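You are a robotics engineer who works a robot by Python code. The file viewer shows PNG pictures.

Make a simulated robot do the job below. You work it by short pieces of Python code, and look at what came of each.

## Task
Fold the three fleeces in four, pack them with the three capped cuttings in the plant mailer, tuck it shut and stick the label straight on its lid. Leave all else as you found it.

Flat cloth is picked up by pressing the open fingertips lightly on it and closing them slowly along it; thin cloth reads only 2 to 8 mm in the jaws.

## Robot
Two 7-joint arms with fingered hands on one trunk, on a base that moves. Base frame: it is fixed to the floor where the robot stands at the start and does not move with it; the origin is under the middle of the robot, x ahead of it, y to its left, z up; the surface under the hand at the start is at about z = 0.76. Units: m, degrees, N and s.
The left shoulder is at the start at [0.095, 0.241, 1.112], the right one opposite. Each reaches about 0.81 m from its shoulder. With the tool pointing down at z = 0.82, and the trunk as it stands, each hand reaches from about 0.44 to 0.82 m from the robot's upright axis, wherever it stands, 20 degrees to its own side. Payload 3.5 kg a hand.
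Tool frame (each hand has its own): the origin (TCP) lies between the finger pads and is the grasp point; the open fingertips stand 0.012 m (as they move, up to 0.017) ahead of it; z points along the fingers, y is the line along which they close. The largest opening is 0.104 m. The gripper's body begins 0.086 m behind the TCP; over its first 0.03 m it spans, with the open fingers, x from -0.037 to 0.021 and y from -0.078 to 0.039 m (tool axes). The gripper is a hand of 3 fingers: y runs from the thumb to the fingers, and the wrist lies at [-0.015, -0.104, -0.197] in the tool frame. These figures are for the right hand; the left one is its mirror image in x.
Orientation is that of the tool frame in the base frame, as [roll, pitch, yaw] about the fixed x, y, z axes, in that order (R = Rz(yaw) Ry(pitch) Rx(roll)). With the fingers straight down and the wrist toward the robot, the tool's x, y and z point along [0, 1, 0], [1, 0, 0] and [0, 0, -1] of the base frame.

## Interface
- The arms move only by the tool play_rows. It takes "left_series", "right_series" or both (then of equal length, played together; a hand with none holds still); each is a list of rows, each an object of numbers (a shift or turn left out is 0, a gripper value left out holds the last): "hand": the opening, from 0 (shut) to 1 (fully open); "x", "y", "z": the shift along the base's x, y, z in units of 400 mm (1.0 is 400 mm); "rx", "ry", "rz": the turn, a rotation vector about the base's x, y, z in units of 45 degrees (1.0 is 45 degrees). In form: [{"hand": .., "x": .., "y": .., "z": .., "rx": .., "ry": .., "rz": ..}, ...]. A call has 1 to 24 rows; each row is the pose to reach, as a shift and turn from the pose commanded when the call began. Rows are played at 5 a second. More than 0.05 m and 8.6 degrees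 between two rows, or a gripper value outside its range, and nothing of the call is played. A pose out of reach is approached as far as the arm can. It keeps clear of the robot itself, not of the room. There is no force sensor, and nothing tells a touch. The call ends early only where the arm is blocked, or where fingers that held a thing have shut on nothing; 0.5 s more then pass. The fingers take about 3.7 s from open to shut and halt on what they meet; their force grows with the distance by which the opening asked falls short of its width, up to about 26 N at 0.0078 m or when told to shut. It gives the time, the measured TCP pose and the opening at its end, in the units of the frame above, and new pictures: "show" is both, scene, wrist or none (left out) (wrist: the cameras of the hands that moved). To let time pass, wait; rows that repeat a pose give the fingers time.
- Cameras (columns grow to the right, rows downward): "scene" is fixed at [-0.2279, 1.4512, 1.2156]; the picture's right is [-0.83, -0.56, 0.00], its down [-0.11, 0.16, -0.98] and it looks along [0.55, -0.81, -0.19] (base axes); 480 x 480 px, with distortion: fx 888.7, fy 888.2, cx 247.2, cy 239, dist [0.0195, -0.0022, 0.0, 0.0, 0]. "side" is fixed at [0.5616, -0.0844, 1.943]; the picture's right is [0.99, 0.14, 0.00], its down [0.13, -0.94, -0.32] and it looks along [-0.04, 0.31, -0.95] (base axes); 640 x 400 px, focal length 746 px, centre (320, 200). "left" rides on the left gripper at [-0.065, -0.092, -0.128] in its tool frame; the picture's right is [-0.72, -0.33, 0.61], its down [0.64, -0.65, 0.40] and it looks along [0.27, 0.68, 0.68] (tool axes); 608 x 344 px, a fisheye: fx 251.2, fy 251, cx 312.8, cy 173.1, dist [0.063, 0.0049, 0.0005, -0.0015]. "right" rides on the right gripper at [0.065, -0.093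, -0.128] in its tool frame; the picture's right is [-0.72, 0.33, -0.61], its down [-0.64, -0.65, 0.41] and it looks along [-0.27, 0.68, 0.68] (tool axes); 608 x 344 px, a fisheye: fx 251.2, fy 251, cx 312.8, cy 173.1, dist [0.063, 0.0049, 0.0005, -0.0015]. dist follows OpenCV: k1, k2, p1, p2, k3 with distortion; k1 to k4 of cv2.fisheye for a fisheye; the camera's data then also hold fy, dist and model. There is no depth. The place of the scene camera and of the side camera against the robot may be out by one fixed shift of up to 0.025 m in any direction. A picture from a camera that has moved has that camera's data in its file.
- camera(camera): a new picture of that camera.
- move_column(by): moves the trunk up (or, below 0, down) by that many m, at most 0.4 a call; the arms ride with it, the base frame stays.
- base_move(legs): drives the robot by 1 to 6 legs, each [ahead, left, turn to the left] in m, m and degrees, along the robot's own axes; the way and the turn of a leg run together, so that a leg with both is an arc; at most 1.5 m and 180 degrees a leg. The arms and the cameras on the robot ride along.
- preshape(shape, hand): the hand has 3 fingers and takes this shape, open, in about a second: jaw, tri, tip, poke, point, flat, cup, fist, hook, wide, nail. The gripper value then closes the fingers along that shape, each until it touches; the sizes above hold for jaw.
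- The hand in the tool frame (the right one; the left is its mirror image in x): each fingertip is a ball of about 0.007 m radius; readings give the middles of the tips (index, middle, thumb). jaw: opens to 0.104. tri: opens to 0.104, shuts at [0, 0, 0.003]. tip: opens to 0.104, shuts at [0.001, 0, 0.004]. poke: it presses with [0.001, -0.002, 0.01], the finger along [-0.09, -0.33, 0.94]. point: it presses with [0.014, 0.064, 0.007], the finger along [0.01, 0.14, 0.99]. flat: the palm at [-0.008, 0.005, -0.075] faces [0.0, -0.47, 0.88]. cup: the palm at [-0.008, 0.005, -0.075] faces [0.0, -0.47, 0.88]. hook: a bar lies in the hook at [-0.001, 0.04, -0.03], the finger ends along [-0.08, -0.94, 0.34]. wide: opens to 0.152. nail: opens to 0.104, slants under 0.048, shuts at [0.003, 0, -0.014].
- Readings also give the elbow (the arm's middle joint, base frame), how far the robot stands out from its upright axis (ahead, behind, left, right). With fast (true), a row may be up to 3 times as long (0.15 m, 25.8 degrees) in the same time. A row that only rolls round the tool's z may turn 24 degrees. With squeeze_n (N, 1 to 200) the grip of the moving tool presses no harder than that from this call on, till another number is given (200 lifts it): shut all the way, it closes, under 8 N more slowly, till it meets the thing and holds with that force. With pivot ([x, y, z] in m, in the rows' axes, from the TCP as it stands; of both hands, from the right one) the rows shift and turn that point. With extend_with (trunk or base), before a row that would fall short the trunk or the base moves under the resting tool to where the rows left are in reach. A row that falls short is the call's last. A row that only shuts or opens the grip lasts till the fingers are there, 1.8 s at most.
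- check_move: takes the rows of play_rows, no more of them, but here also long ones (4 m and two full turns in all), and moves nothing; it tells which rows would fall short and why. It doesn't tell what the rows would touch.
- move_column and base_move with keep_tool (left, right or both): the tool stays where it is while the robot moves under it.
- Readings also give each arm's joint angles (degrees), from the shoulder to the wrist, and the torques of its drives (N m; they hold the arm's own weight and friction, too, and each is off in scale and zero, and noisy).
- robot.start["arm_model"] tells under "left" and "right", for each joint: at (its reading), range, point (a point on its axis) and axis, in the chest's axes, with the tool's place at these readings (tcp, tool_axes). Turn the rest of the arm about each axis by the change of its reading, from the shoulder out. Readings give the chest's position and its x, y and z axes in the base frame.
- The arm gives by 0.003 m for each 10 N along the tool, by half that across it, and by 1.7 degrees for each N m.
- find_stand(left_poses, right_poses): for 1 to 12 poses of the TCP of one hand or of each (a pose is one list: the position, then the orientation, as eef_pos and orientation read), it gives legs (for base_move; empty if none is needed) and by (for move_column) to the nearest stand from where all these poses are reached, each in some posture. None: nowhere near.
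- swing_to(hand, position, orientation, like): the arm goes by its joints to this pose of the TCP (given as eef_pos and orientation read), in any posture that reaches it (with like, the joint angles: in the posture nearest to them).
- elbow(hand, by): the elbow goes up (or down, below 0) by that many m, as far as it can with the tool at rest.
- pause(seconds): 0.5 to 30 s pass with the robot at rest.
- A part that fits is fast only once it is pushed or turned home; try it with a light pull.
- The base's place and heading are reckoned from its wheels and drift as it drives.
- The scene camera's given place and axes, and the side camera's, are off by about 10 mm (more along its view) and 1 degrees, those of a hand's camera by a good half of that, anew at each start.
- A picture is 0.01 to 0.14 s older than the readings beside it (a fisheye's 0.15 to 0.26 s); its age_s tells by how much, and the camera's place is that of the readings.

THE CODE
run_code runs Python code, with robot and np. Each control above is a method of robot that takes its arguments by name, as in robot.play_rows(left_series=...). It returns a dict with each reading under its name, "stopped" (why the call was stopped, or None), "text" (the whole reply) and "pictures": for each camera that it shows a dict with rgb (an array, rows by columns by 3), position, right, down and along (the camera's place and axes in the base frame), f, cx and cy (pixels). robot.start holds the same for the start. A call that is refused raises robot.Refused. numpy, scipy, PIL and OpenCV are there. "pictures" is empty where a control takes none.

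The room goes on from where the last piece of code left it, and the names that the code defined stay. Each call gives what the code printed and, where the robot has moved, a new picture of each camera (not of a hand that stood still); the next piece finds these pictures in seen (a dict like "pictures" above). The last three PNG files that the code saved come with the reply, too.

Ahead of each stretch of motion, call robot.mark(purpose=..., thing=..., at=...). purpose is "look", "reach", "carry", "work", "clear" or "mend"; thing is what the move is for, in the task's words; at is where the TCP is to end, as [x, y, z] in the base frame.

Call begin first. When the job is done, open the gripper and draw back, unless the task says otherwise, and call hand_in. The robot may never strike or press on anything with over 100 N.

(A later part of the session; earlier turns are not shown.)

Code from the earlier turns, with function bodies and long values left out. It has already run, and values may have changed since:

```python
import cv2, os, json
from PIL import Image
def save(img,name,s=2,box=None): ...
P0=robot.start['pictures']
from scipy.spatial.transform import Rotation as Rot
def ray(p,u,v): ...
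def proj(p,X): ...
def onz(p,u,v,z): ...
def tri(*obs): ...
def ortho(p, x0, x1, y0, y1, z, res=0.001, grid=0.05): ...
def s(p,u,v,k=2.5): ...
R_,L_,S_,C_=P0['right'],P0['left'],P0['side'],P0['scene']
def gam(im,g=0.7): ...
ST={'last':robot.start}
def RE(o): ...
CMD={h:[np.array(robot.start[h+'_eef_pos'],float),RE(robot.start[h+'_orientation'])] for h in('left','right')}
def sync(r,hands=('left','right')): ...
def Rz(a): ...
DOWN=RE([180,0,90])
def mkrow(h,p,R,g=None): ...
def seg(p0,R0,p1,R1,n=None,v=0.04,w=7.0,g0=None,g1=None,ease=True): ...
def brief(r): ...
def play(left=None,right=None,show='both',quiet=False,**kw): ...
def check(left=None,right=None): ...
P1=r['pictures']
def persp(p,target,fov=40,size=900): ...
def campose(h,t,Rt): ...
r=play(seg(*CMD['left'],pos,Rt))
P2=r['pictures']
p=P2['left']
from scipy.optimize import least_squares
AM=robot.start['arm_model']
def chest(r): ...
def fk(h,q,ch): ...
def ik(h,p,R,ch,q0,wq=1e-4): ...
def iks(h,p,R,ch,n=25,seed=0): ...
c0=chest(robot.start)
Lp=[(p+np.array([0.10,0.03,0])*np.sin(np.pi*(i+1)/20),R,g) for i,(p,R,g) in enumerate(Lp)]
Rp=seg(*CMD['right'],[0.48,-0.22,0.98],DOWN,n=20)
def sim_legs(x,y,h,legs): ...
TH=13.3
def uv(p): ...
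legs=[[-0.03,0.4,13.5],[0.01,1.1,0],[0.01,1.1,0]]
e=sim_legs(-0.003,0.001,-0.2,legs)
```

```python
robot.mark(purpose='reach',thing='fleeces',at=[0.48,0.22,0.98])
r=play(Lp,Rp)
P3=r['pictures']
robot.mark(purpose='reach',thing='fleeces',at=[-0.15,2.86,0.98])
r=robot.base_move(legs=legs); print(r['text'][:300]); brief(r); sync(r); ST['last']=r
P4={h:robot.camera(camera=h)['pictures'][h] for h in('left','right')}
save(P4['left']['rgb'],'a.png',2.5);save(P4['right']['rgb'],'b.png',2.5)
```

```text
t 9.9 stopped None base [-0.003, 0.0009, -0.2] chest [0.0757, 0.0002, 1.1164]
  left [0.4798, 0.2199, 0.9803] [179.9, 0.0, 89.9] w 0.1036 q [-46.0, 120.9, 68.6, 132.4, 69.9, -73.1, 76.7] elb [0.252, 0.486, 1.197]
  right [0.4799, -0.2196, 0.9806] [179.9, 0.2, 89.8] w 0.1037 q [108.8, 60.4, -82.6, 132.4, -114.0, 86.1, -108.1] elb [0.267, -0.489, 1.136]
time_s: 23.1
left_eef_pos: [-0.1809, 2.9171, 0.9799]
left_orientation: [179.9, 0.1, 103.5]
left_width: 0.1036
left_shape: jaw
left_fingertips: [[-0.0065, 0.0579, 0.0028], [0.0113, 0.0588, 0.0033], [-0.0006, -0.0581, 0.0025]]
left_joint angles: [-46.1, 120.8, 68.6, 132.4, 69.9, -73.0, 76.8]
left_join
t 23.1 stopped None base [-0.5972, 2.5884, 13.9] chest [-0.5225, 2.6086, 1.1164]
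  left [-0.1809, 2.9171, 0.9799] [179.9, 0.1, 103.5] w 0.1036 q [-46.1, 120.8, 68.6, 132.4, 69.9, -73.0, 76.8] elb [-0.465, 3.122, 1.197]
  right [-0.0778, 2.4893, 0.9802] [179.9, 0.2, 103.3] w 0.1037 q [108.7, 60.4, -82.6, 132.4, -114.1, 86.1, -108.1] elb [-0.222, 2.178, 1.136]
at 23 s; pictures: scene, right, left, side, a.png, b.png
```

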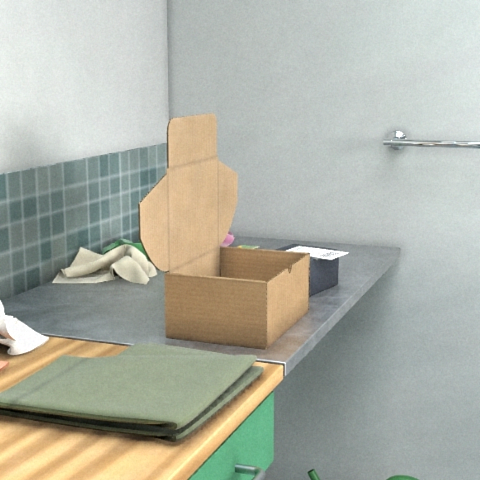

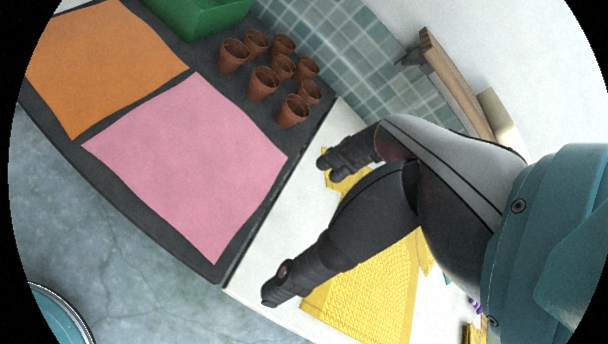

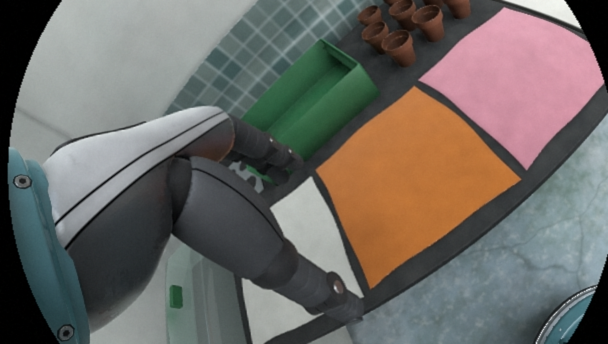

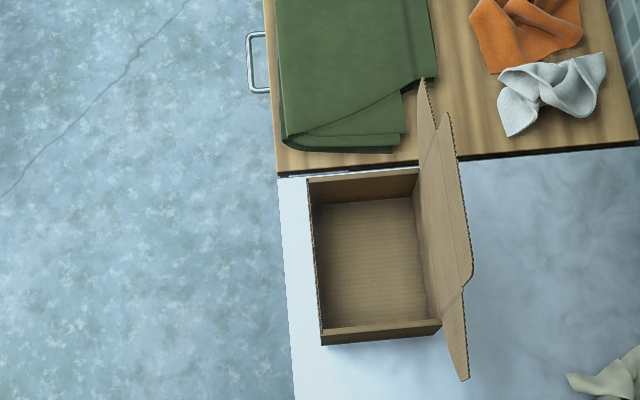

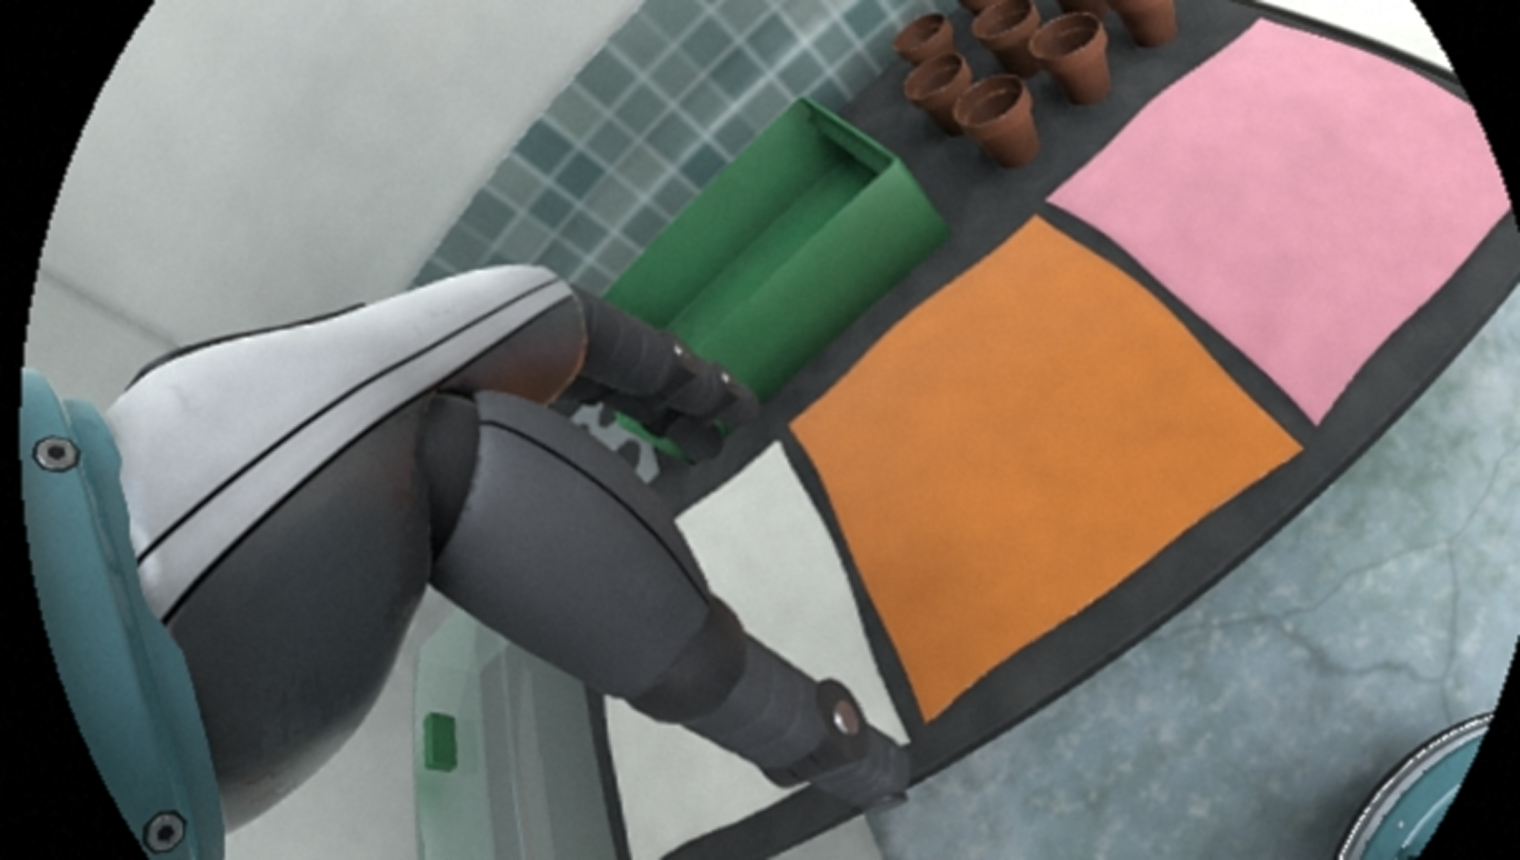

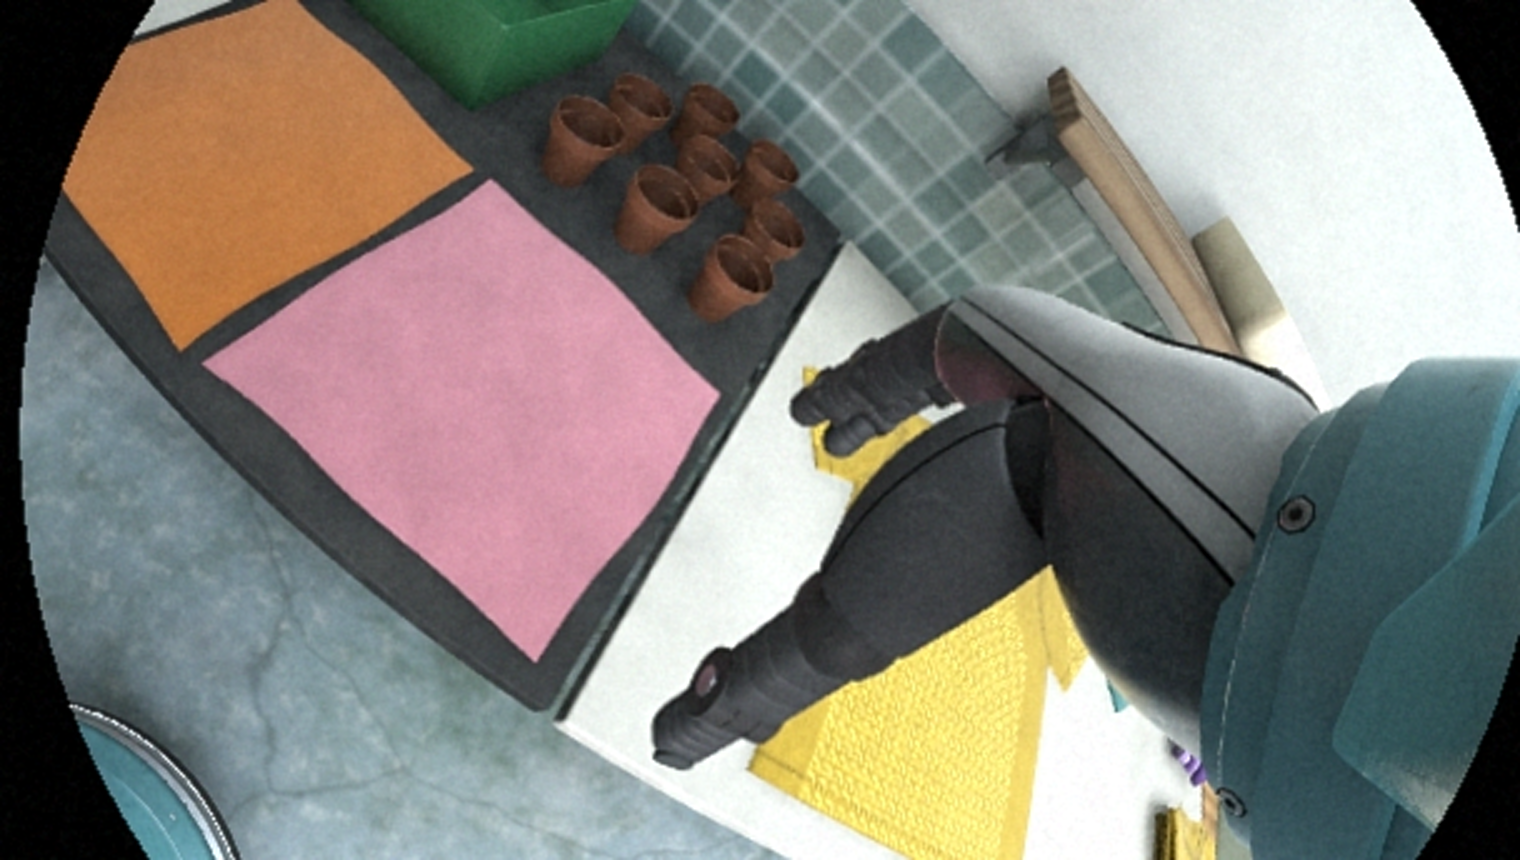

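```python
print(r['chest axes'])
FR={'o':np.array([-0.5972,2.5884,0]),'R':Rz(13.5)}
def B(p): return FR['R'].apply(np.asarray(p,float))+FR['o']
def W(p): return FR['R'].inv().apply(np.asarray(p,float)-FR['o'])
def loc(p):
    q=dict(p); q['position']=W(p['position'])
    for k in('right','down','along'): q[k]=FR['R'].inv().apply(p[k])
    return q
l,rr=loc(P4['left']),loc(P4['right'])
for n,a,b in[('pink FL',(1045,200),(492,179)),('pink NL',(1318,427),(201,364)),('pink FR',(1260,18),(721,395)),('or FR',(1037,214),(474,170)),('or NR',(1304,450),(180,351)),('tray',(950,232),(473,110))]:
    print(n,tri(s(l,*a),s(rr,*b)))
Image.fromarray(ortho(l,0.35,1.0,-0.25,0.95,0.76,res=0.0008)).save('a.png')
Image.fromarray(ortho(rr,0.35,1.0,-0.25,0.95,0.76,res=0.0008)).save('b.png')
```

```text
[[0.9505, 0.2287, -0.2102], [-0.234, 0.9722, -0.0003], [0.2043, 0.0494, 0.9777]]
pink FL (array([0.744 , 0.015 , 0.7568]), [0.0012, 0.0012])
pink NL (array([0.4847, 0.0236, 0.76  ]), [0.0039, 0.0039])
pink FR (array([ 0.7263, -0.2315,  0.7657]), [0.002, 0.002])
or FR (array([0.737 , 0.0289, 0.7582]), [0.0012, 0.0012])
or NR (array([0.4812, 0.0383, 0.7594]), [0.0042, 0.0042])
tray (array([0.7945, 0.083 , 0.7527]), [0.0014, 0.0014])
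at 23 s; pictures: a.png, b.png
```

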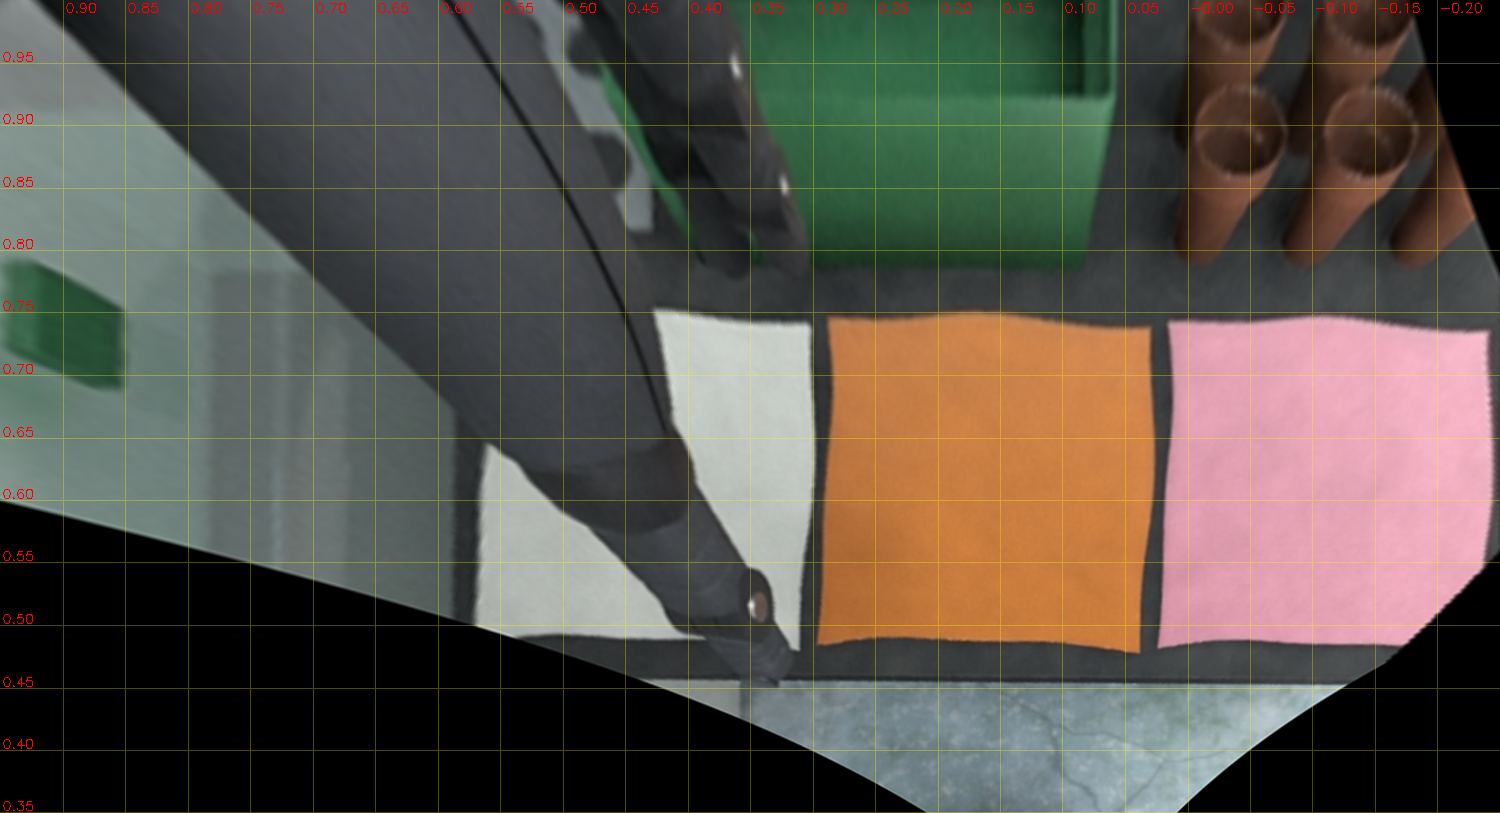

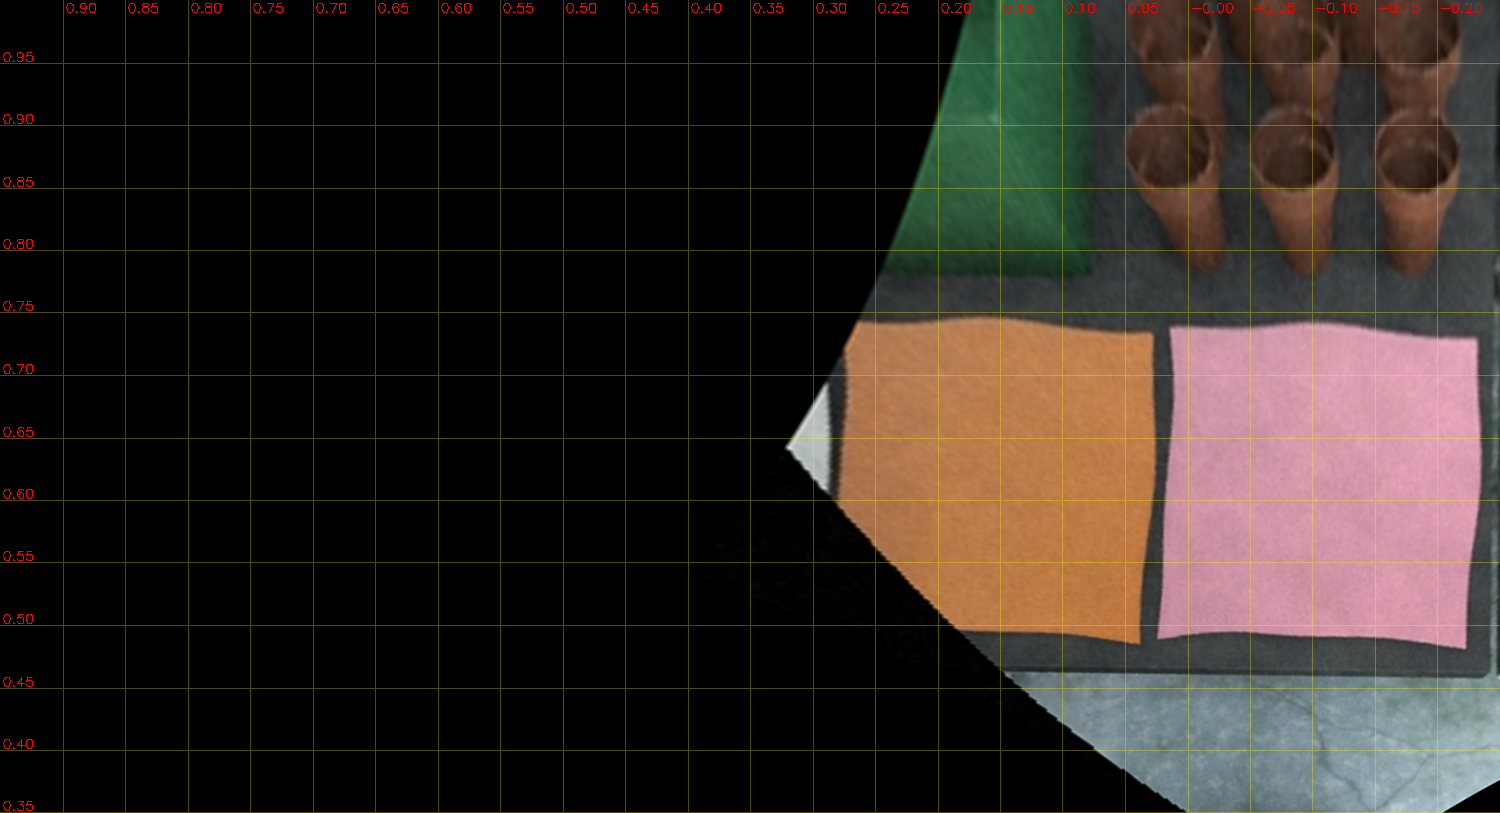

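```python
def pmask(p,h):
    H,Wd=p['rgb'].shape[:2]; m=np.ones((H,Wd),np.uint8)
    if h in('left','right'):
        poly=np.array([(0,140),(55,135),(140,112),(215,98),(245,108),(310,148),(305,192),(275,195),(300,235),(350,265),(372,310),(360,335),(300,322),(180,255),(165,290),(100,344),(0,344)])
        if h=='right': poly=np.stack([625-poly[:,0],poly[:,1]],1); poly[0]=(608,140)
        cv2.fillPoly(m,[poly.astype(np.int32)],0)
        yy,xx=np.mgrid[:H,:Wd]; m[np.hypot(xx-312.8,yy-173.1)>295]=0
    m[:3]=0;m[-3:]=0;m[:,:3]=0;m[:,-3:]=0
    return m
def orth2(p,h,x0,x1,y0,y1,z,res):
    xs=np.arange(x1,x0,-res); ys=np.arange(y1,y0,-res)
    XX,YY=np.meshgrid(xs,ys,indexing='ij'); X=np.stack([XX,YY,np.full_like(XX,z)],-1)
    uv_=proj(p,X).astype(np.float32)
    g=cv2.cvtColor(p['rgb'],cv2.COLOR_RGB2GRAY).astype(np.float32)
    im=cv2.remap(g,uv_[...,0],uv_[...,1],cv2.INTER_CUBIC)
    m=cv2.remap(pmask(p,h),uv_[...,0],uv_[...,1],cv2.INTER_NEAREST)
    m[((X-p['position'])@p['along'])<0.02]=0
    im=cv2.GaussianBlur(im,(0,0),1.2); im=im-cv2.GaussianBlur(im,(0,0),8)
    return im,m
def match(pa,ha,pb,hb,box,z,res,T=16,S=14,step=12,thr=0.8):
    A,ma=orth2(pa,ha,*box,z,res);Bm,mb=orth2(pb,hb,*box,z,res);out=[]
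    for i in range(T+S,A.shape[0]-T-S,step):
        for j in range(T+S,A.shape[1]-T-S,step):
            if not ma[i-T:i+T+1,j-T:j+T+1].all() or not mb[i-T-4:i+T+5,j-T-4:j+T+5].all(): continue
            t=A[i-T:i+T+1,j-T:j+T+1]
            gy,gx=np.gradient(t);ev=np.linalg.eigvalsh([[(gx*gx).mean(),(gx*gy).mean()],[(gx*gy).mean(),(gy*gy).mean()]])
            if ev[0]<0.25*ev[1] or ev[0]<0.05: continue
            c=cv2.matchTemplate(Bm[i-T-S:i+T+S+1,j-T-S:j+T+S+1],t,cv2.TM_CCOEFF_NORMED)
            a,b=np.unravel_index(c.argmax(),c.shape)
            if c[a,b]<thr or not(0<a<2*S and 0<b<2*S): continue
            da=0.5*(c[a-1,b]-c[a+1,b])/(c[a-1,b]-2*c[a,b]+c[a+1,b]);db=0.5*(c[a,b-1]-c[a,b+1])/(c[a,b-1]-2*c[a,b]+c[a,b+1])
            Xa=np.array([box[1]-i*res,box[3]-j*res,z]);Xb=Xa-np.array([(a+da-S)*res,(b+db-S)*res,0])
            out.append((proj(pa,Xa),proj(pb,Xb)))
    return out
views=[(P0['left'],'left'),(P0['right'],'right'),(P1['left'],'left'),(P1['right'],'right'),(P2['left'],'left'),(P3['left'],'left'),(P3['right'],'right'),(P2['side'],'side')]
MT=[]
for i in range(len(views)):
    for j in range(i+1,len(views)):
        for z,box,res in[(0,(-0.2,1.0,-0.4,1.6),0.004),(0.76,(0.3,1.1,-0.5,1.3),0.0015)]:
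            o=match(*views[i],*views[j],box,z,res)
            if o: MT.append((views[i],views[j],z,o)); print(i,j,z,len(o),end=' | ')
for z,box,res in[(0,(-0.6,0.4,2.0,3.4),0.004),(0.76,(-0.25,0.3,2.4,3.2),0.0015)]:
    o=match(P4['left'],'left',P4['right'],'right',box,z,res); print('P4',z,len(o))
    if o: MT.append(((P4['left'],'left'),(P4['right'],'right'),z,o))
save(P3['left']['rgb'],'a.png',2.5);save(P3['right']['rgb'],'b.png',2.5)
```

```text
Traceback (most recent call last):
  File "code15", line 36, in <module>
    views=[(P0['left'],'left'),(P0['right'],'right'),(P1['left'],'left'),(P1['right'],'right'),(P2['left'],'left'),(P3['left'],'left'),(P3['right'],'right'),(P2['side'],'side')]
                                                                                                                                                              ~~^^^^^^^^
KeyError: 'side'
at 23 s; pictures: none, as the robot has not moved
```

```python
SIDE0=robot.camera(camera='side')['pictures']['side']; SCENE0=robot.camera(camera='scene')['pictures']['scene']
views=[(P0['left'],'left'),(P0['right'],'right'),(P1['left'],'left'),(P1['right'],'right'),(P2['left'],'left'),(P3['left'],'left'),(P3['right'],'right'),(SIDE0,'side')]
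MT=[]
for i in range(len(views)):
    for j in range(i+1,len(views)):
        for z,box,res in[(0,(-0.2,1.0,-0.4,1.6),0.004),(0.76,(0.3,1.1,-0.5,1.3),0.0015)]:
            o=match(*views[i],*views[j],box,z,res)
            if o: MT.append((views[i],views[j],z,o)); print(i,j,z,len(o),end=' | ')
for z,box,res in[(0,(-0.6,0.4,2.0,3.4),0.004),(0.76,(-0.25,0.3,2.4,3.2),0.0015)]:
    o=match(P4['left'],'left',P4['right'],'right',box,z,res); print('P4',z,len(o))
    if o: MT.append(((P4['left'],'left'),(P4['right'],'right'),z,o))
save(P3['left']['rgb'],'a.png',2.5);save(P3['right']['rgb'],'b.png',2.5)
```

```text
0 1 0 82 | 0 1 0.76 5 | 0 2 0 2 | 0 2 0.76 18 | 0 3 0 25 | 0 3 0.76 1 | 0 5 0 47 | 0 5 0.76 10 | 0 6 0 69 | 0 6 0.76 1 | 0 7 0 10 | 0 7 0.76 10 | 1 2 0 3 | 1 3 0 25 | 1 3 0.76 12 | 1 5 0 35 | 1 5 0.76 43 | 1 6 0 52 | 1 6 0.76 20 | 1 7 0 6 | 1 7 0.76 5 | 2 4 0 4 | 2 4 0.76 4 | 2 5 0.76 5 | 2 7 0 12 | 2 7 0.76 7 | 3 5 0 40 | 3 5 0.76 35 | 3 6 0 33 | 3 6 0.76 194 | 3 7 0.76 3 | 5 6 0 44 | 5 6 0.76 47 | 5 7 0 1 | 5 7 0.76 4 | 6 7 0 1 | 6 7 0.76 2 | P4 0 61
P4 0.76 38
at 23 s; pictures: a.png, b.png
```

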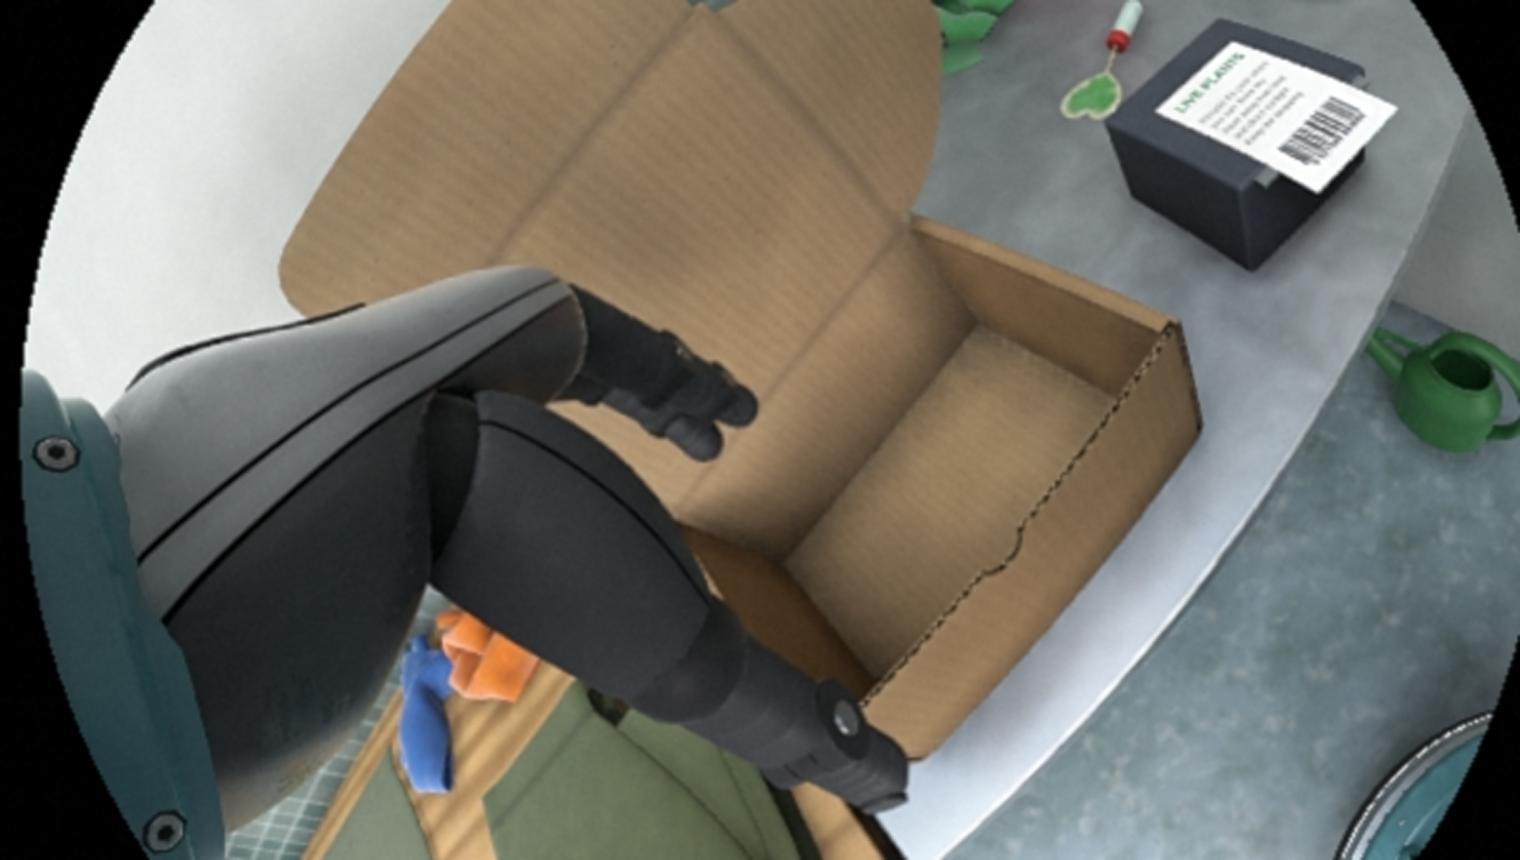

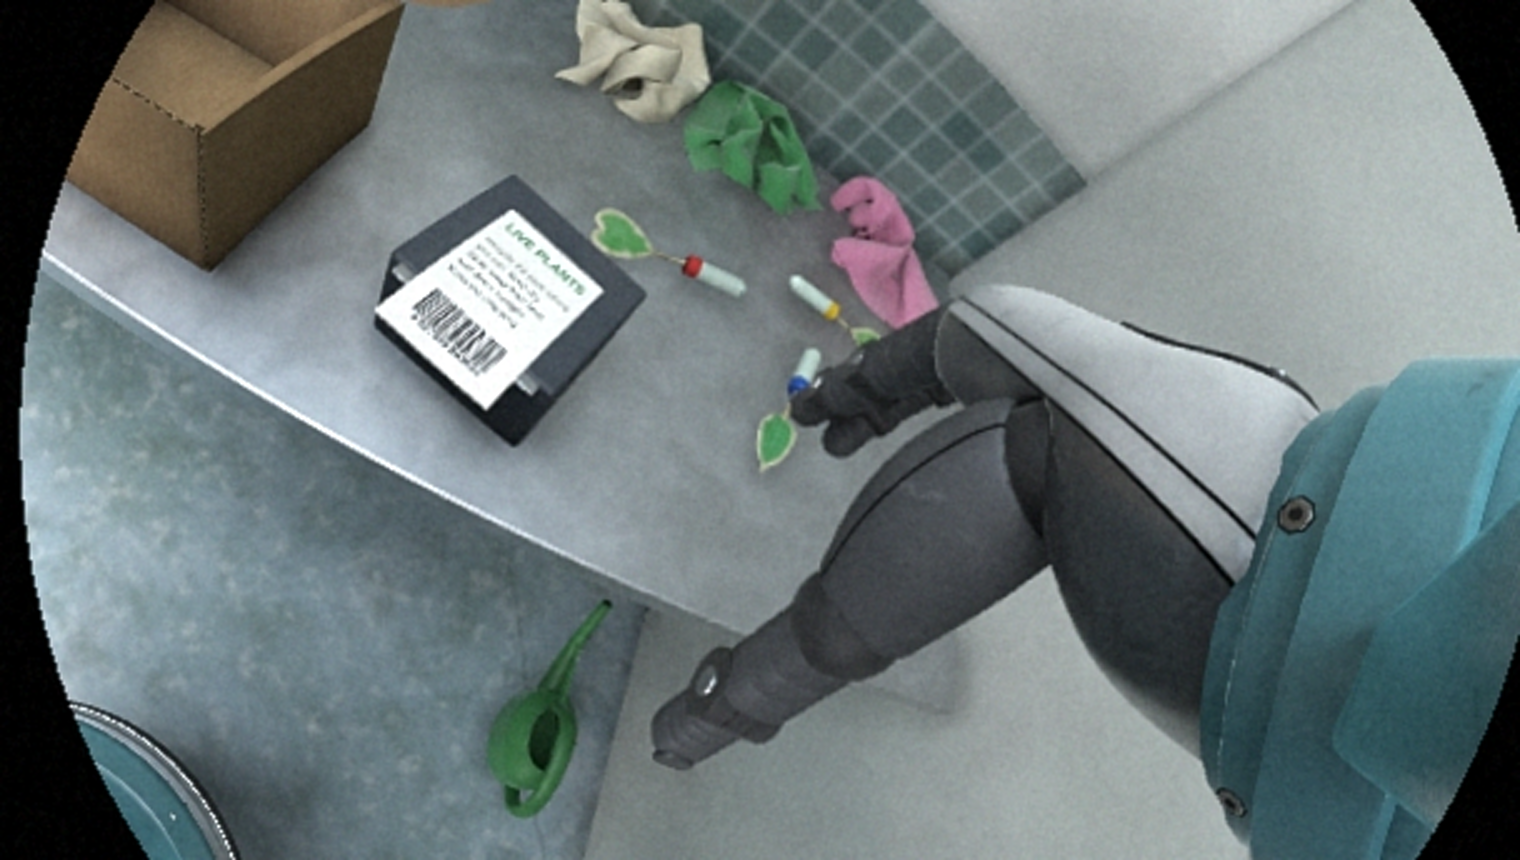

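```python
def corr(p,c):
    q=dict(p); A=np.stack([p['right'],p['down'],p['along']],1)
    U,_,Vt=np.linalg.svd(A);A=U@Vt
    q['position']=p['position']+A@c[:3]
    A2=A@Rot.from_rotvec(c[3:6]).as_matrix()
    q['right'],q['down'],q['along']=A2.T
    return q
def camrays(p,U):
    A=np.stack([p['right'],p['down'],p['along']],1)
    return np.array([np.linalg.solve(A,ray(p,*u)[1]) for u in U])
MM=[]
vid={}
for (pa,ha),(pb,hb),z,o in MT:
    for p_ in(pa,pb): vid.setdefault(id(p_),len(vid))
    ua=np.array([a for a,b in o]);ub=np.array([b for a,b in o])
    MM.append((pa,ha,pb,hb,(0 if z==0 else (2 if pa is P4['left'] else 1)),camrays(pa,ua),ub))
ci={'left':0,'right':6,'side':12,'scene':18}
# hand-picked corners (2.5x pixels)
def S5(u,v): return np.array([(u+.5)/2.5-.5,(v+.5)/2.5-.5])
MAN=[[(P0['right'],'right',(150,305)),(P0['left'],'left',(1085,413)),(P0['scene'],'scene',(665,872))],
 [(P0['right'],'right',(122,160)),(P0['left'],'left',(1015,287)),(P0['side'],'side',(767,447)),(P0['scene'],'scene',(667,706))],
 [(P0['right'],'right',(518,517)),(P0['left'],'left',(1296,105)),(P0['scene'],'scene',(772,778)),(P3['left'],'left',(1202,428)),(P3['right'],'right',(209,271)),(P1['right'],'right',(106,466)),(P0['side'],'side',(804,863))],
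 [(P0['right'],'right',(588,437)),(P0['side'],'side',(803,838)),(P3['left'],'left',(1180,322)),(P3['right'],'right',(200,133))],
 [(P3['left'],'left',(1319,193)),(P3['right'],'right',(376,310)),(P1['right'],'right',(288,471)),(P0['right'],'right',(752,583)),(P0['scene'],'scene',(826,649))],
 [(P3['left'],'left',(1397,106)),(P3['right'],'right',(487,409)),(P1['right'],'right',(425,526)),(P0['scene'],'scene',(871,632))],
 [(P3['left'],'left',(1156,110)),(P3['right'],'right',(512,210)),(P1['right'],'right',(378,303)),(P0['right'],'right',(817,443))],
 [(P3['left'],'left',(1235,42)),(P3['right'],'right',(603,288)),(P1['right'],'right',(491,352))],
 [(P0['side'],'side',(1048,420)),(P0['scene'],'scene',(413,682)),(P0['left'],'left',(785,195)),(P0['right'],'right',(365,3))],
 [(P0['side'],'side',(1269,343)),(P0['scene'],'scene',(122,846)),(P0['left'],'left',(703,302))],
 [(P0['side'],'side',(1415,933)),(P0['scene'],'scene',(132,706)),(P3['right'],'right',(555,75)),(P1['right'],'right',(368,97))]]
TIPS={'left':[([-0.0065,0.0579,0.0028],(738,405)),([0.0113,0.0588,0.0033],(702,440))],'right':[([0.0054,0.0576,0.0029],(810,405)),([-0.0117,0.0593,0.0044],(843,437))]}
nv=len(vid)
def getc(x,p,h):
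    c=x[ci[h]:ci[h]+6].copy()
    if h in('left','right') and id(p) in vid: c=c+x[26+6*vid[id(p)]:32+6*vid[id(p)]]
    return corr(p,c)
def resid(x,parts=False):
    out=[];zs=[0,x[24],x[25]]
    for pa,ha,pb,hb,k,ca,ub in MM:
        a=getc(x,pa,ha);b=getc(x,pb,hb)
        d=ca@np.stack([a['right'],a['down'],a['along']],0)
        X=a['position']+d*((zs[k]-a['position'][2])/d[:,2])[:,None]
        out.append(((proj(b,X)-ub)/(0.5*max(1,np.sqrt(len(ub)/15)))).ravel())
    o2=[]
    for ob in MAN:
        cs=[(getc(x,p,h),*S5(*u)) for p,h,u in ob]; X,_=tri(*cs)
        for c_,u,v in cs: o2.append((proj(c_,X)-[u,v])/0.7)
    o3=[]
    for h in TIPS:
        c_=corr(campose(h,np.zeros(3),Rot.identity()),x[ci[h]:ci[h]+6])
        for X,u in TIPS[h]: o3.append((proj(c_,X)-S5(*u))/0.8)
    pr=np.r_[x[:24]/np.r_[[.005]*3,[.012]*3,[.005]*3,[.012]*3,[.02]*3,[.02]*3,[.02]*3,[.02]*3],x[26:]/np.tile(np.r_[[.0006]*3,[.002]*3],nv)]
    if parts: return np.concatenate(out),np.array(o2),np.array(o3)
    return np.r_[np.concatenate(out),np.ravel(o2),np.ravel(o3),pr]
x0=np.r_[np.zeros(24),0.76,0.76,np.zeros(6*nv)]
sol=least_squares(resid,x0,loss='soft_l1',f_scale=1.5,x_scale=0.005,max_nfev=30)
x=sol.x; print(x[:24].reshape(4,6),x[24:26])
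a,b,c=resid(x,True);print(np.median(abs(a)),np.sqrt((b**2).mean()),c)
cov=np.linalg.inv(sol.jac.T@sol.jac);print(np.sqrt(np.diag(cov))[:26])
for ob in MAN: print(tri(*[(getc(x,p,h),*S5(*u)) for p,h,u in ob]))
```

```text
[[ 0.0037  0.0024  0.0042  0.0019  0.0032  0.0028]
 [-0.0002  0.0028 -0.0146 -0.0021  0.0041 -0.006 ]
 [-0.0109  0.003   0.0054  0.0025 -0.008   0.0097]
 [-0.0032 -0.0082  0.0204 -0.017   0.029  -0.022 ]] [0.7637 0.7647]
0.23925645467643664 10.122920084932783 [[ 0.2351  0.5578]
 [-0.1712 -0.0419]
 [ 0.3181  1.0815]
 [-0.3828 -0.1088]]
[0.0006 0.0005 0.001  0.0016 0.0018 0.0015 0.0006 0.0006 0.0013 0.0018
 0.0017 0.0017 0.002  0.0016 0.002  0.0011 0.0014 0.0021 0.0078 0.0082
 0.0094 0.0055 0.0051 0.0064 0.0011 0.0014]
(array([0.4644, 0.3006, 0.7656]), [0.0002, 0.0005, 0.0008])
(array([0.4659, 0.3001, 0.8716]), [0.0014, 0.0013, 0.0005, 0.0021])
(array([0.5183, 0.0697, 0.7627]), [0.0003, 0.0015, 0.0021, 0.001, 0.001, 0.0009, 0.0014])
(array([0.5184, 0.0702, 0.871 ]), [0.0021, 0.0024, 0.0014, 0.0014])
(array([ 0.5361, -0.045 ,  0.8349]), [0.0011, 0.0001, 0.0011, 0.0008, 0.0007])
(array([ 0.5361, -0.1209,  0.8354]), [0.0009, 0.0004, 0.001, 0.0013])
(array([ 0.6495, -0.0454,  0.8364]), [0.0001, 0.0013, 0.0011, 0.0003])
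(array([ 0.649 , -0.1197,  0.8382]), [0.0024, 0.0006, 0.0027])
(array([0.6346, 0.34  , 0.8693]), [0.0005, 0.0006, 0.0003, 0.0008])
(array([0.7831, 0.4571, 0.764 ]), [0.0033, 0.0063, 0.0037])
(array([0.9786, 0.1224, 0.7085]), [0.0726, 0.0963, 0.0075, 0.0206])
at 23 s; pictures: none, as the robot has not moved
```

```python
MAN=MAN[:-2]
sol=least_squares(resid,x,loss='soft_l1',f_scale=1.5,x_scale=0.005,max_nfev=30)
x=sol.x; print(x[:24].reshape(4,6),x[24:26])
a,b,c=resid(x,True);print(np.median(abs(a)),np.sqrt((b**2).mean()),c)
CAL={h:x[i:i+6].copy() for h,i in ci.items()}
def cam(p,h): return loc(corr(p,CAL[h]))
def snap(h): return cam(robot.camera(camera=h)['pictures'][h],h)
l,rr=cam(P4['left'],'left'),cam(P4['right'],'right')
for n,a,b in[('pink FL',(1045,200),(492,179)),('pink NL',(1318,427),(201,364)),('pink FR',(1260,18),(721,395)),('or FR',(1037,214),(474,170)),('or NR',(1304,450),(180,351)),('tray',(950,232),(473,110))]:
    print(n,tri(s(l,*a),s(rr,*b)))
print('pink NR',onz(*s(rr,537,662),0.766),'or NL',onz(*s(l,926,724),0.766),'or FL',onz(*s(l,789,427),0.766))
A=ortho(l,0.40,0.9,-0.3,0.7,0.766,res=0.0007);Bm=ortho(rr,0.40,0.9,-0.3,0.7,0.766,res=0.0007)
Image.fromarray(cv2.addWeighted(A,.5,Bm,.5,0)).save('a.png')
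print('pot rim',tri(s(l,993,100),s(rr,587,122)),tri(s(l,1068,38),s(rr,667,193)),'tray top',tri(s(l,895,157),s(rr,506,27)))
```

```text
[[ 0.0036  0.0024  0.0043  0.0021  0.0037  0.0031]
 [-0.0002  0.0028 -0.0146 -0.0026  0.0041 -0.0059]
 [-0.0108  0.0028  0.0053  0.0023 -0.008   0.011 ]
 [ 0.0174  0.0067  0.005  -0.0059  0.0159 -0.0093]] [0.7637 0.7646]
0.24028250817706598 0.8269935760866568 [[ 0.255   0.6177]
 [-0.1586  0.0297]
 [ 0.3568  1.0378]
 [-0.3411 -0.1525]]
pink FL (array([0.7347, 0.0166, 0.7597]), [0.0004, 0.0004])
pink NL (array([0.4777, 0.0265, 0.7619]), [0.0002, 0.0002])
pink FR (array([ 0.7264, -0.2348,  0.7594]), [0.0003, 0.0003])
or FR (array([0.7272, 0.0305, 0.7616]), [0.0005, 0.0005])
or NR (array([0.4741, 0.0409, 0.7619]), [0.0003, 0.0003])
tray (array([0.7817, 0.0832, 0.7581]), [0.0003, 0.0003])
pink NR [ 0.4708 -0.2239  0.766 ] or NL [0.4808 0.291  0.766 ] or FL [0.7304 0.2815 0.766 ]
pot rim (array([ 0.7931, -0.0081,  0.8186]), [0.0005, 0.0005]) (array([ 0.7981, -0.0936,  0.8146]), [0.0008, 0.0008]) tray top (array([0.7781, 0.084 , 0.8474]), [0.0018, 0.0018])
at 23 s; pictures: a.png
```

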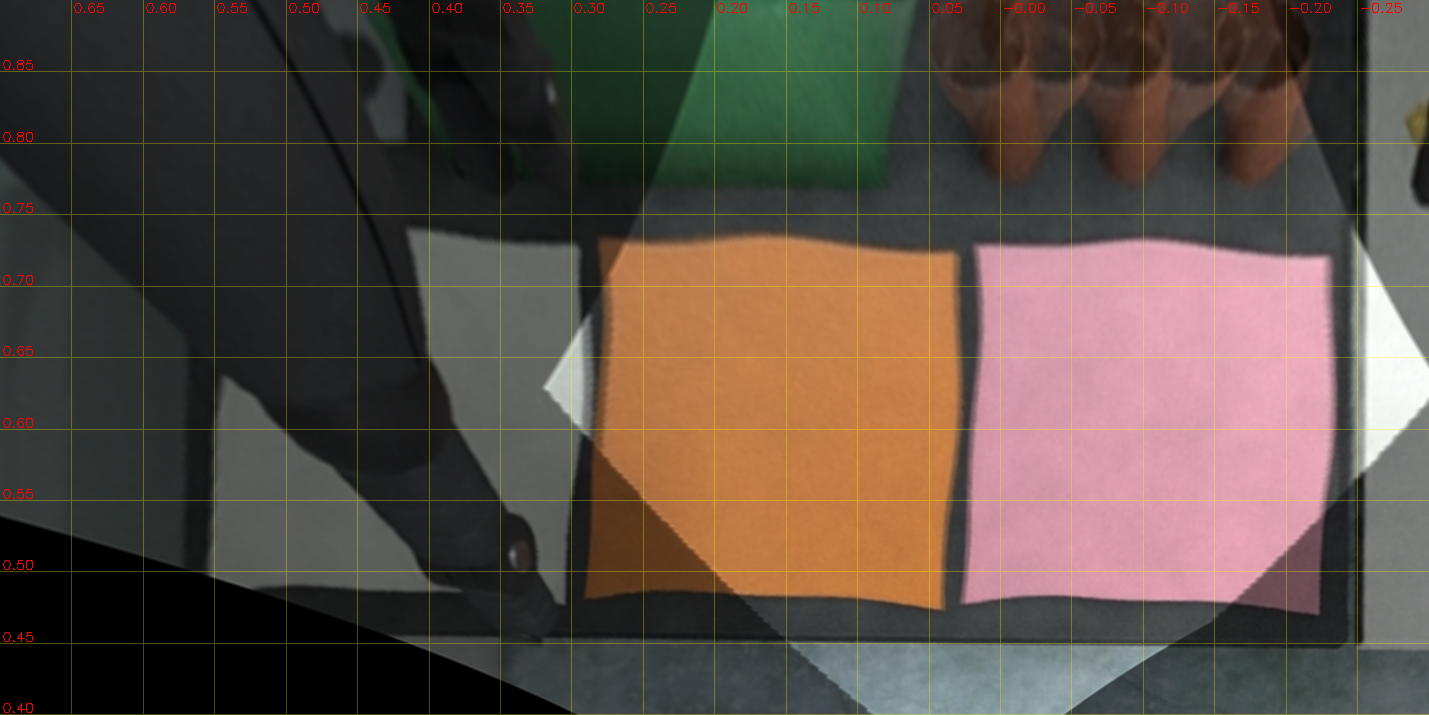

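```python
def O(yaw=0,tilt=0,roll=0):
    # work-frame orientation: yaw of thumb->fingers line, tilt>0 points the fingers forward, roll about that line
    return FR['R']*Rz(yaw)*Rot.from_euler('y',-tilt,degrees=True)*Rot.from_euler('x',roll,degrees=True)*DOWN
def G(w): return w/0.1036
def here(h): return W(CMD[h][0])
def path(h,wps,start=None):
    p,R=CMD[h] if start is None else start[:2]; out=[]
    for w in wps:
        w=dict(w); p1=B(w.pop('p')) if 'p' in w else p; R1=w.pop('R',R)
        out+=seg(p,R,p1,R1,**w); p,R=p1,R1
    return out
def wbrief(r):
    for h in('left','right'):
        print(' ',h,'W',W(r[h+'_eef_pos']),'err',(np.array(r[h+'_eef_pos'])-CMD[h][0]).round(4),'w',r[h+'_width'],'tips',r[h+'_fingertips'],'tq',r[h+'_joint torques'],'elb',W(r[h+'_elbow']).round(2))
for yw in(0,20):
    Lp=path('left',[dict(p=[0.495,0.0,0.80],R=O(-yw),n=8),dict(p=[0.495,0.0,0.77],n=2),dict(p=[0.6,0.0,0.87],n=4),dict(p=[0.715,-0.01,0.78],n=4)])
    Rp=path('right',[dict(p=[0.49,-0.2,0.80],R=O(yw),n=8),dict(p=[0.49,-0.2,0.77],n=2),dict(p=[0.6,-0.2,0.87],n=4),dict(p=[0.71,-0.21,0.78],n=4)])
    print(check(Lp,Rp))
```

```text
left hand would fall short: row 5, 6, 7, 8, 9, 10, 11, 12, 13, 14, 15, 16, 17, 18 (row 5: joint 1, 2 at its end (1 is at the shoulder); short by 0.032 m and 0.0 degrees; another posture of the arm reaches the last pose; with extend_with the robot looks for a place from which the rows are in reach)
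left fingertips at the last pose, as now bent (base frame): [[0.158, 2.753, 0.777], [0.155, 2.77, 0.776], [0.043, 2.732, 0.778]]
right fingertips at the last pose, as now bent (base frame): [[0.197, 2.569, 0.777], [0.202, 2.553, 0.776], [0.085, 2.536, 0.778]]
left hand would fall short: row 5, 6, 7, 8, 9, 10, 11, 12, 13, 14, 15, 16, 17, 18 (row 5: joint 1, 2 at its end (1 is at the shoulder); short by 0.01 m and 1.0 degrees; another posture of the arm reaches the last pose; with extend_with the robot looks for a place from which the rows are in reach)
left fingertips at the last pose, as now bent (base frame): [[0.158, 2.733, 0.777], [0.16, 2.75, 0.776], [0.042, 2.752, 0.778]]
right fingertips at the last pose, as now bent (base frame): [[0.187, 2.587, 0.777], [0.198, 2.573, 0.776], [0.093, 2.517, 0.778]]
at 23 s; pictures: scene, side
```

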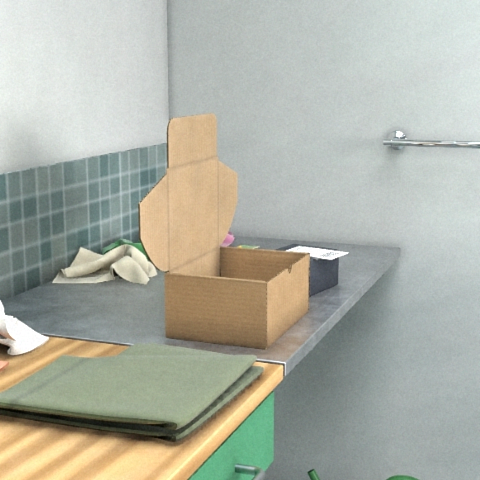

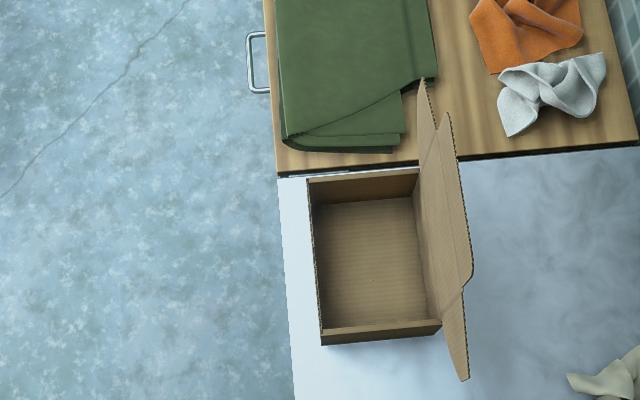

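```python
r=ST['last'];ch=chest(r)
step=np.array([0.02,-0.08,0])
ch2=(ch[0]+FR['R'].apply(step),ch[1])
tg=B([0.495,0.0,0.87]);Rt=O(-15)
sols=iks('left',tg,Rt,ch2,40)
q0=np.array(r['left_joint angles'])
for m_,q,e in sols[:12]:
    P=np.array([W(fk('left',q0+(q-q0)*t,ch2)[0]) for t in np.linspace(0,1,15)])
    print(round(m_),q.round(),W(e).round(2),'min',P.min(0).round(2),'max',P.max(0).round(2))
```

```text
17 [ 93.  37. -90. 127.  45. -82.  78.] [0.37 0.32 1.07] min [ 0.48 -0.    0.86] max [0.51 0.32 0.98]
17 [ 91.  37. -88. 127.  44. -82.  77.] [0.37 0.32 1.06] min [ 0.48 -0.    0.86] max [0.51 0.32 0.98]
17 [ 102.   36.  -99.  127. -133.   76.  -96.] [0.38 0.32 1.11] min [ 0.43 -0.06  0.87] max [0.6  0.27 1.13]
17 [ 123.   30. -122.  127. -130.   61.  -82.] [0.38 0.29 1.19] min [ 0.41 -0.11  0.87] max [0.6  0.29 1.12]
17 [  86.   36.  -82.  127. -137.   86. -106.] [0.37 0.32 1.04] min [ 0.44 -0.04  0.87] max [0.6  0.25 1.13]
17 [  98.   37.  -95.  127. -134.   78.  -99.] [0.38 0.32 1.09] min [ 0.43 -0.06  0.87] max [0.6  0.26 1.13]
17 [  78.   35.  -74.  127. -140.   90. -111.] [0.36 0.31 1.01] min [ 0.44 -0.03  0.87] max [0.6  0.25 1.13]
17 [  83.   36.  -79.  127. -138.   87. -108.] [0.36 0.32 1.03] min [ 0.44 -0.04  0.87] max [0.6  0.25 1.13]
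17 [  74.   34.  -70.  127. -142.   93. -114.] [0.36 0.31 1.  ] min [ 0.44 -0.03  0.87] max [0.6  0.25 1.13]
12 [  57.   25.  -51.  127.   29. -103.   50.] [0.33 0.27 0.93] min [0.45 0.   0.82] max [0.51 0.36 0.98]
8 [  49.   19.  -42.  127.   22. -107.   40.] [0.31 0.24 0.89] min [0.45 0.   0.81] max [0.51 0.37 0.98]
7 [  48.   17.  -41.  127.   20. -108.   38.] [0.31 0.23 0.89] min [ 0.45 -0.    0.81] max [0.51 0.38 0.98]
at 23 s; pictures: none, as the robot has not moved
```

```python
robot.mark(purpose='reach',thing='pink fleece',at=B([0.50,0.0,0.80]).tolist())
r=robot.base_move(legs=[[0.02,-0.08,0]]); brief(r); sync(r)
def swing(h,p,R,like):
    r=robot.swing_to(hand=h,position=B(p).tolist(),orientation=R.as_euler('xyz',degrees=True).tolist(),like=[float(a) for a in like])
    ST['last']=r; print('swing',r['stopped']); sync(r,[h]); return r
r=swing('left',[0.497,0.005,0.86],O(-15),[80,35,-76,125,40,-88,70]); brief(r)
Lp=path('left',[dict(p=[0.505,0.003,0.79],R=O(-15),n=11,g0=1,g1=G(0.04))])
Rp=path('right',[dict(p=[0.50,-0.203,0.79],R=O(15),n=11,g0=1,g1=G(0.04))])
print(check(Lp,Rp)[:300])
r=play(Lp,Rp); wbrief(r)
```

```text
t 24.5 stopped None base [-0.5594, 2.5149, 13.5] chest [-0.4836, 2.5338, 1.1164]
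  left [-0.1425, 2.8429, 0.98] [179.9, 0.0, 103.6] w 0.1036 q [-46.1, 120.8, 68.6, 132.4, 69.9, -73.0, 76.8] elb [-0.427, 3.048, 1.197]
  right [-0.0387, 2.4153, 0.9798] [180.0, 0.2, 103.4] w 0.1037 q [108.7, 60.4, -82.6, 132.4, -114.1, 86.1, -108.1] elb [-0.182, 2.104, 1.136]
swing None
t 29.1 stopped None base [-0.5592, 2.5146, 13.5] chest [-0.4837, 2.5338, 1.1163]
  left [-0.1149, 2.7085, 0.8604] [-180.0, 0.2, 88.5] w 0.1036 q [78.7, 36.7, -76.4, 127.0, 39.7, -87.3, 69.2] elb [-0.326, 2.982, 1.015]
  right [-0.0389, 2.4153, 0.9801] [179.9, 0.2, 103.4] w 0.1037 q [108.6, 60.4, -82.4, 132.4, -114.1, 86.2, -108.1] elb [-0.182, 2.104, 1.135]
every row is in reach
left fingertips at the last pose, as now bent (base frame): [[-0.049, 2.702, 0.787], [-0.048, 2.719, 0.786], [-0.166, 2.712, 0.788]]
right fingertips at the last pose, as now bent (base frame): [[-0.016, 2.541, 0.787], [-0.007, 2.526, 0.786], [-0.116, 2.48, 0.788]]
t 31.8 stopped None base [-0.5592, 2.5146, 13.5] chest [-0.4835, 2.5338, 1.1162]
  left [-0.1069, 2.7098, 0.7898] [180.0, -0.2, 88.5] w 0.0405 q [70.9, 36.1, -81.0, 120.7, 29.3, -79.5, 68.5] elb [-0.339, 2.976, 0.981]
  right [-0.0637, 2.5078, 0.7898] [179.7, 0.2, 118.4] w 0.0408 q [85.4, 44.8, -98.0, 125.0, -148.2, 69.7, -102.5] elb [-0.146, 2.17, 1.041]
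  left W [0.5051 0.0036 0.7898] err [-0.      0.0006 -0.0002] w 0.0405 tips [[-0.0063, 0.026, 0.0039], [0.0111, 0.0274, 0.0038], [-0.0003, -0.0285, 0.003]] tq [11.6, 0.96, 5.27, 2.85, -0.53, 0.29, 0.05] elb [0.34 0.32 0.98]
  right W [ 0.4999 -0.2029  0.7898] err [-0.0001  0.0001 -0.0002] w 0.0408 tips [[0.0061, 0.0262, 0.004], [-0.0112, 0.0279, 0.0042], [0.0004, -0.0283, 0.0027]] tq [10.03, 1.16, 5.83, 2.5, -0.36, -0.31, 0.06] elb [ 0.34 -0.51  1.04]
at 32 s; pictures: scene, right, left, side
```

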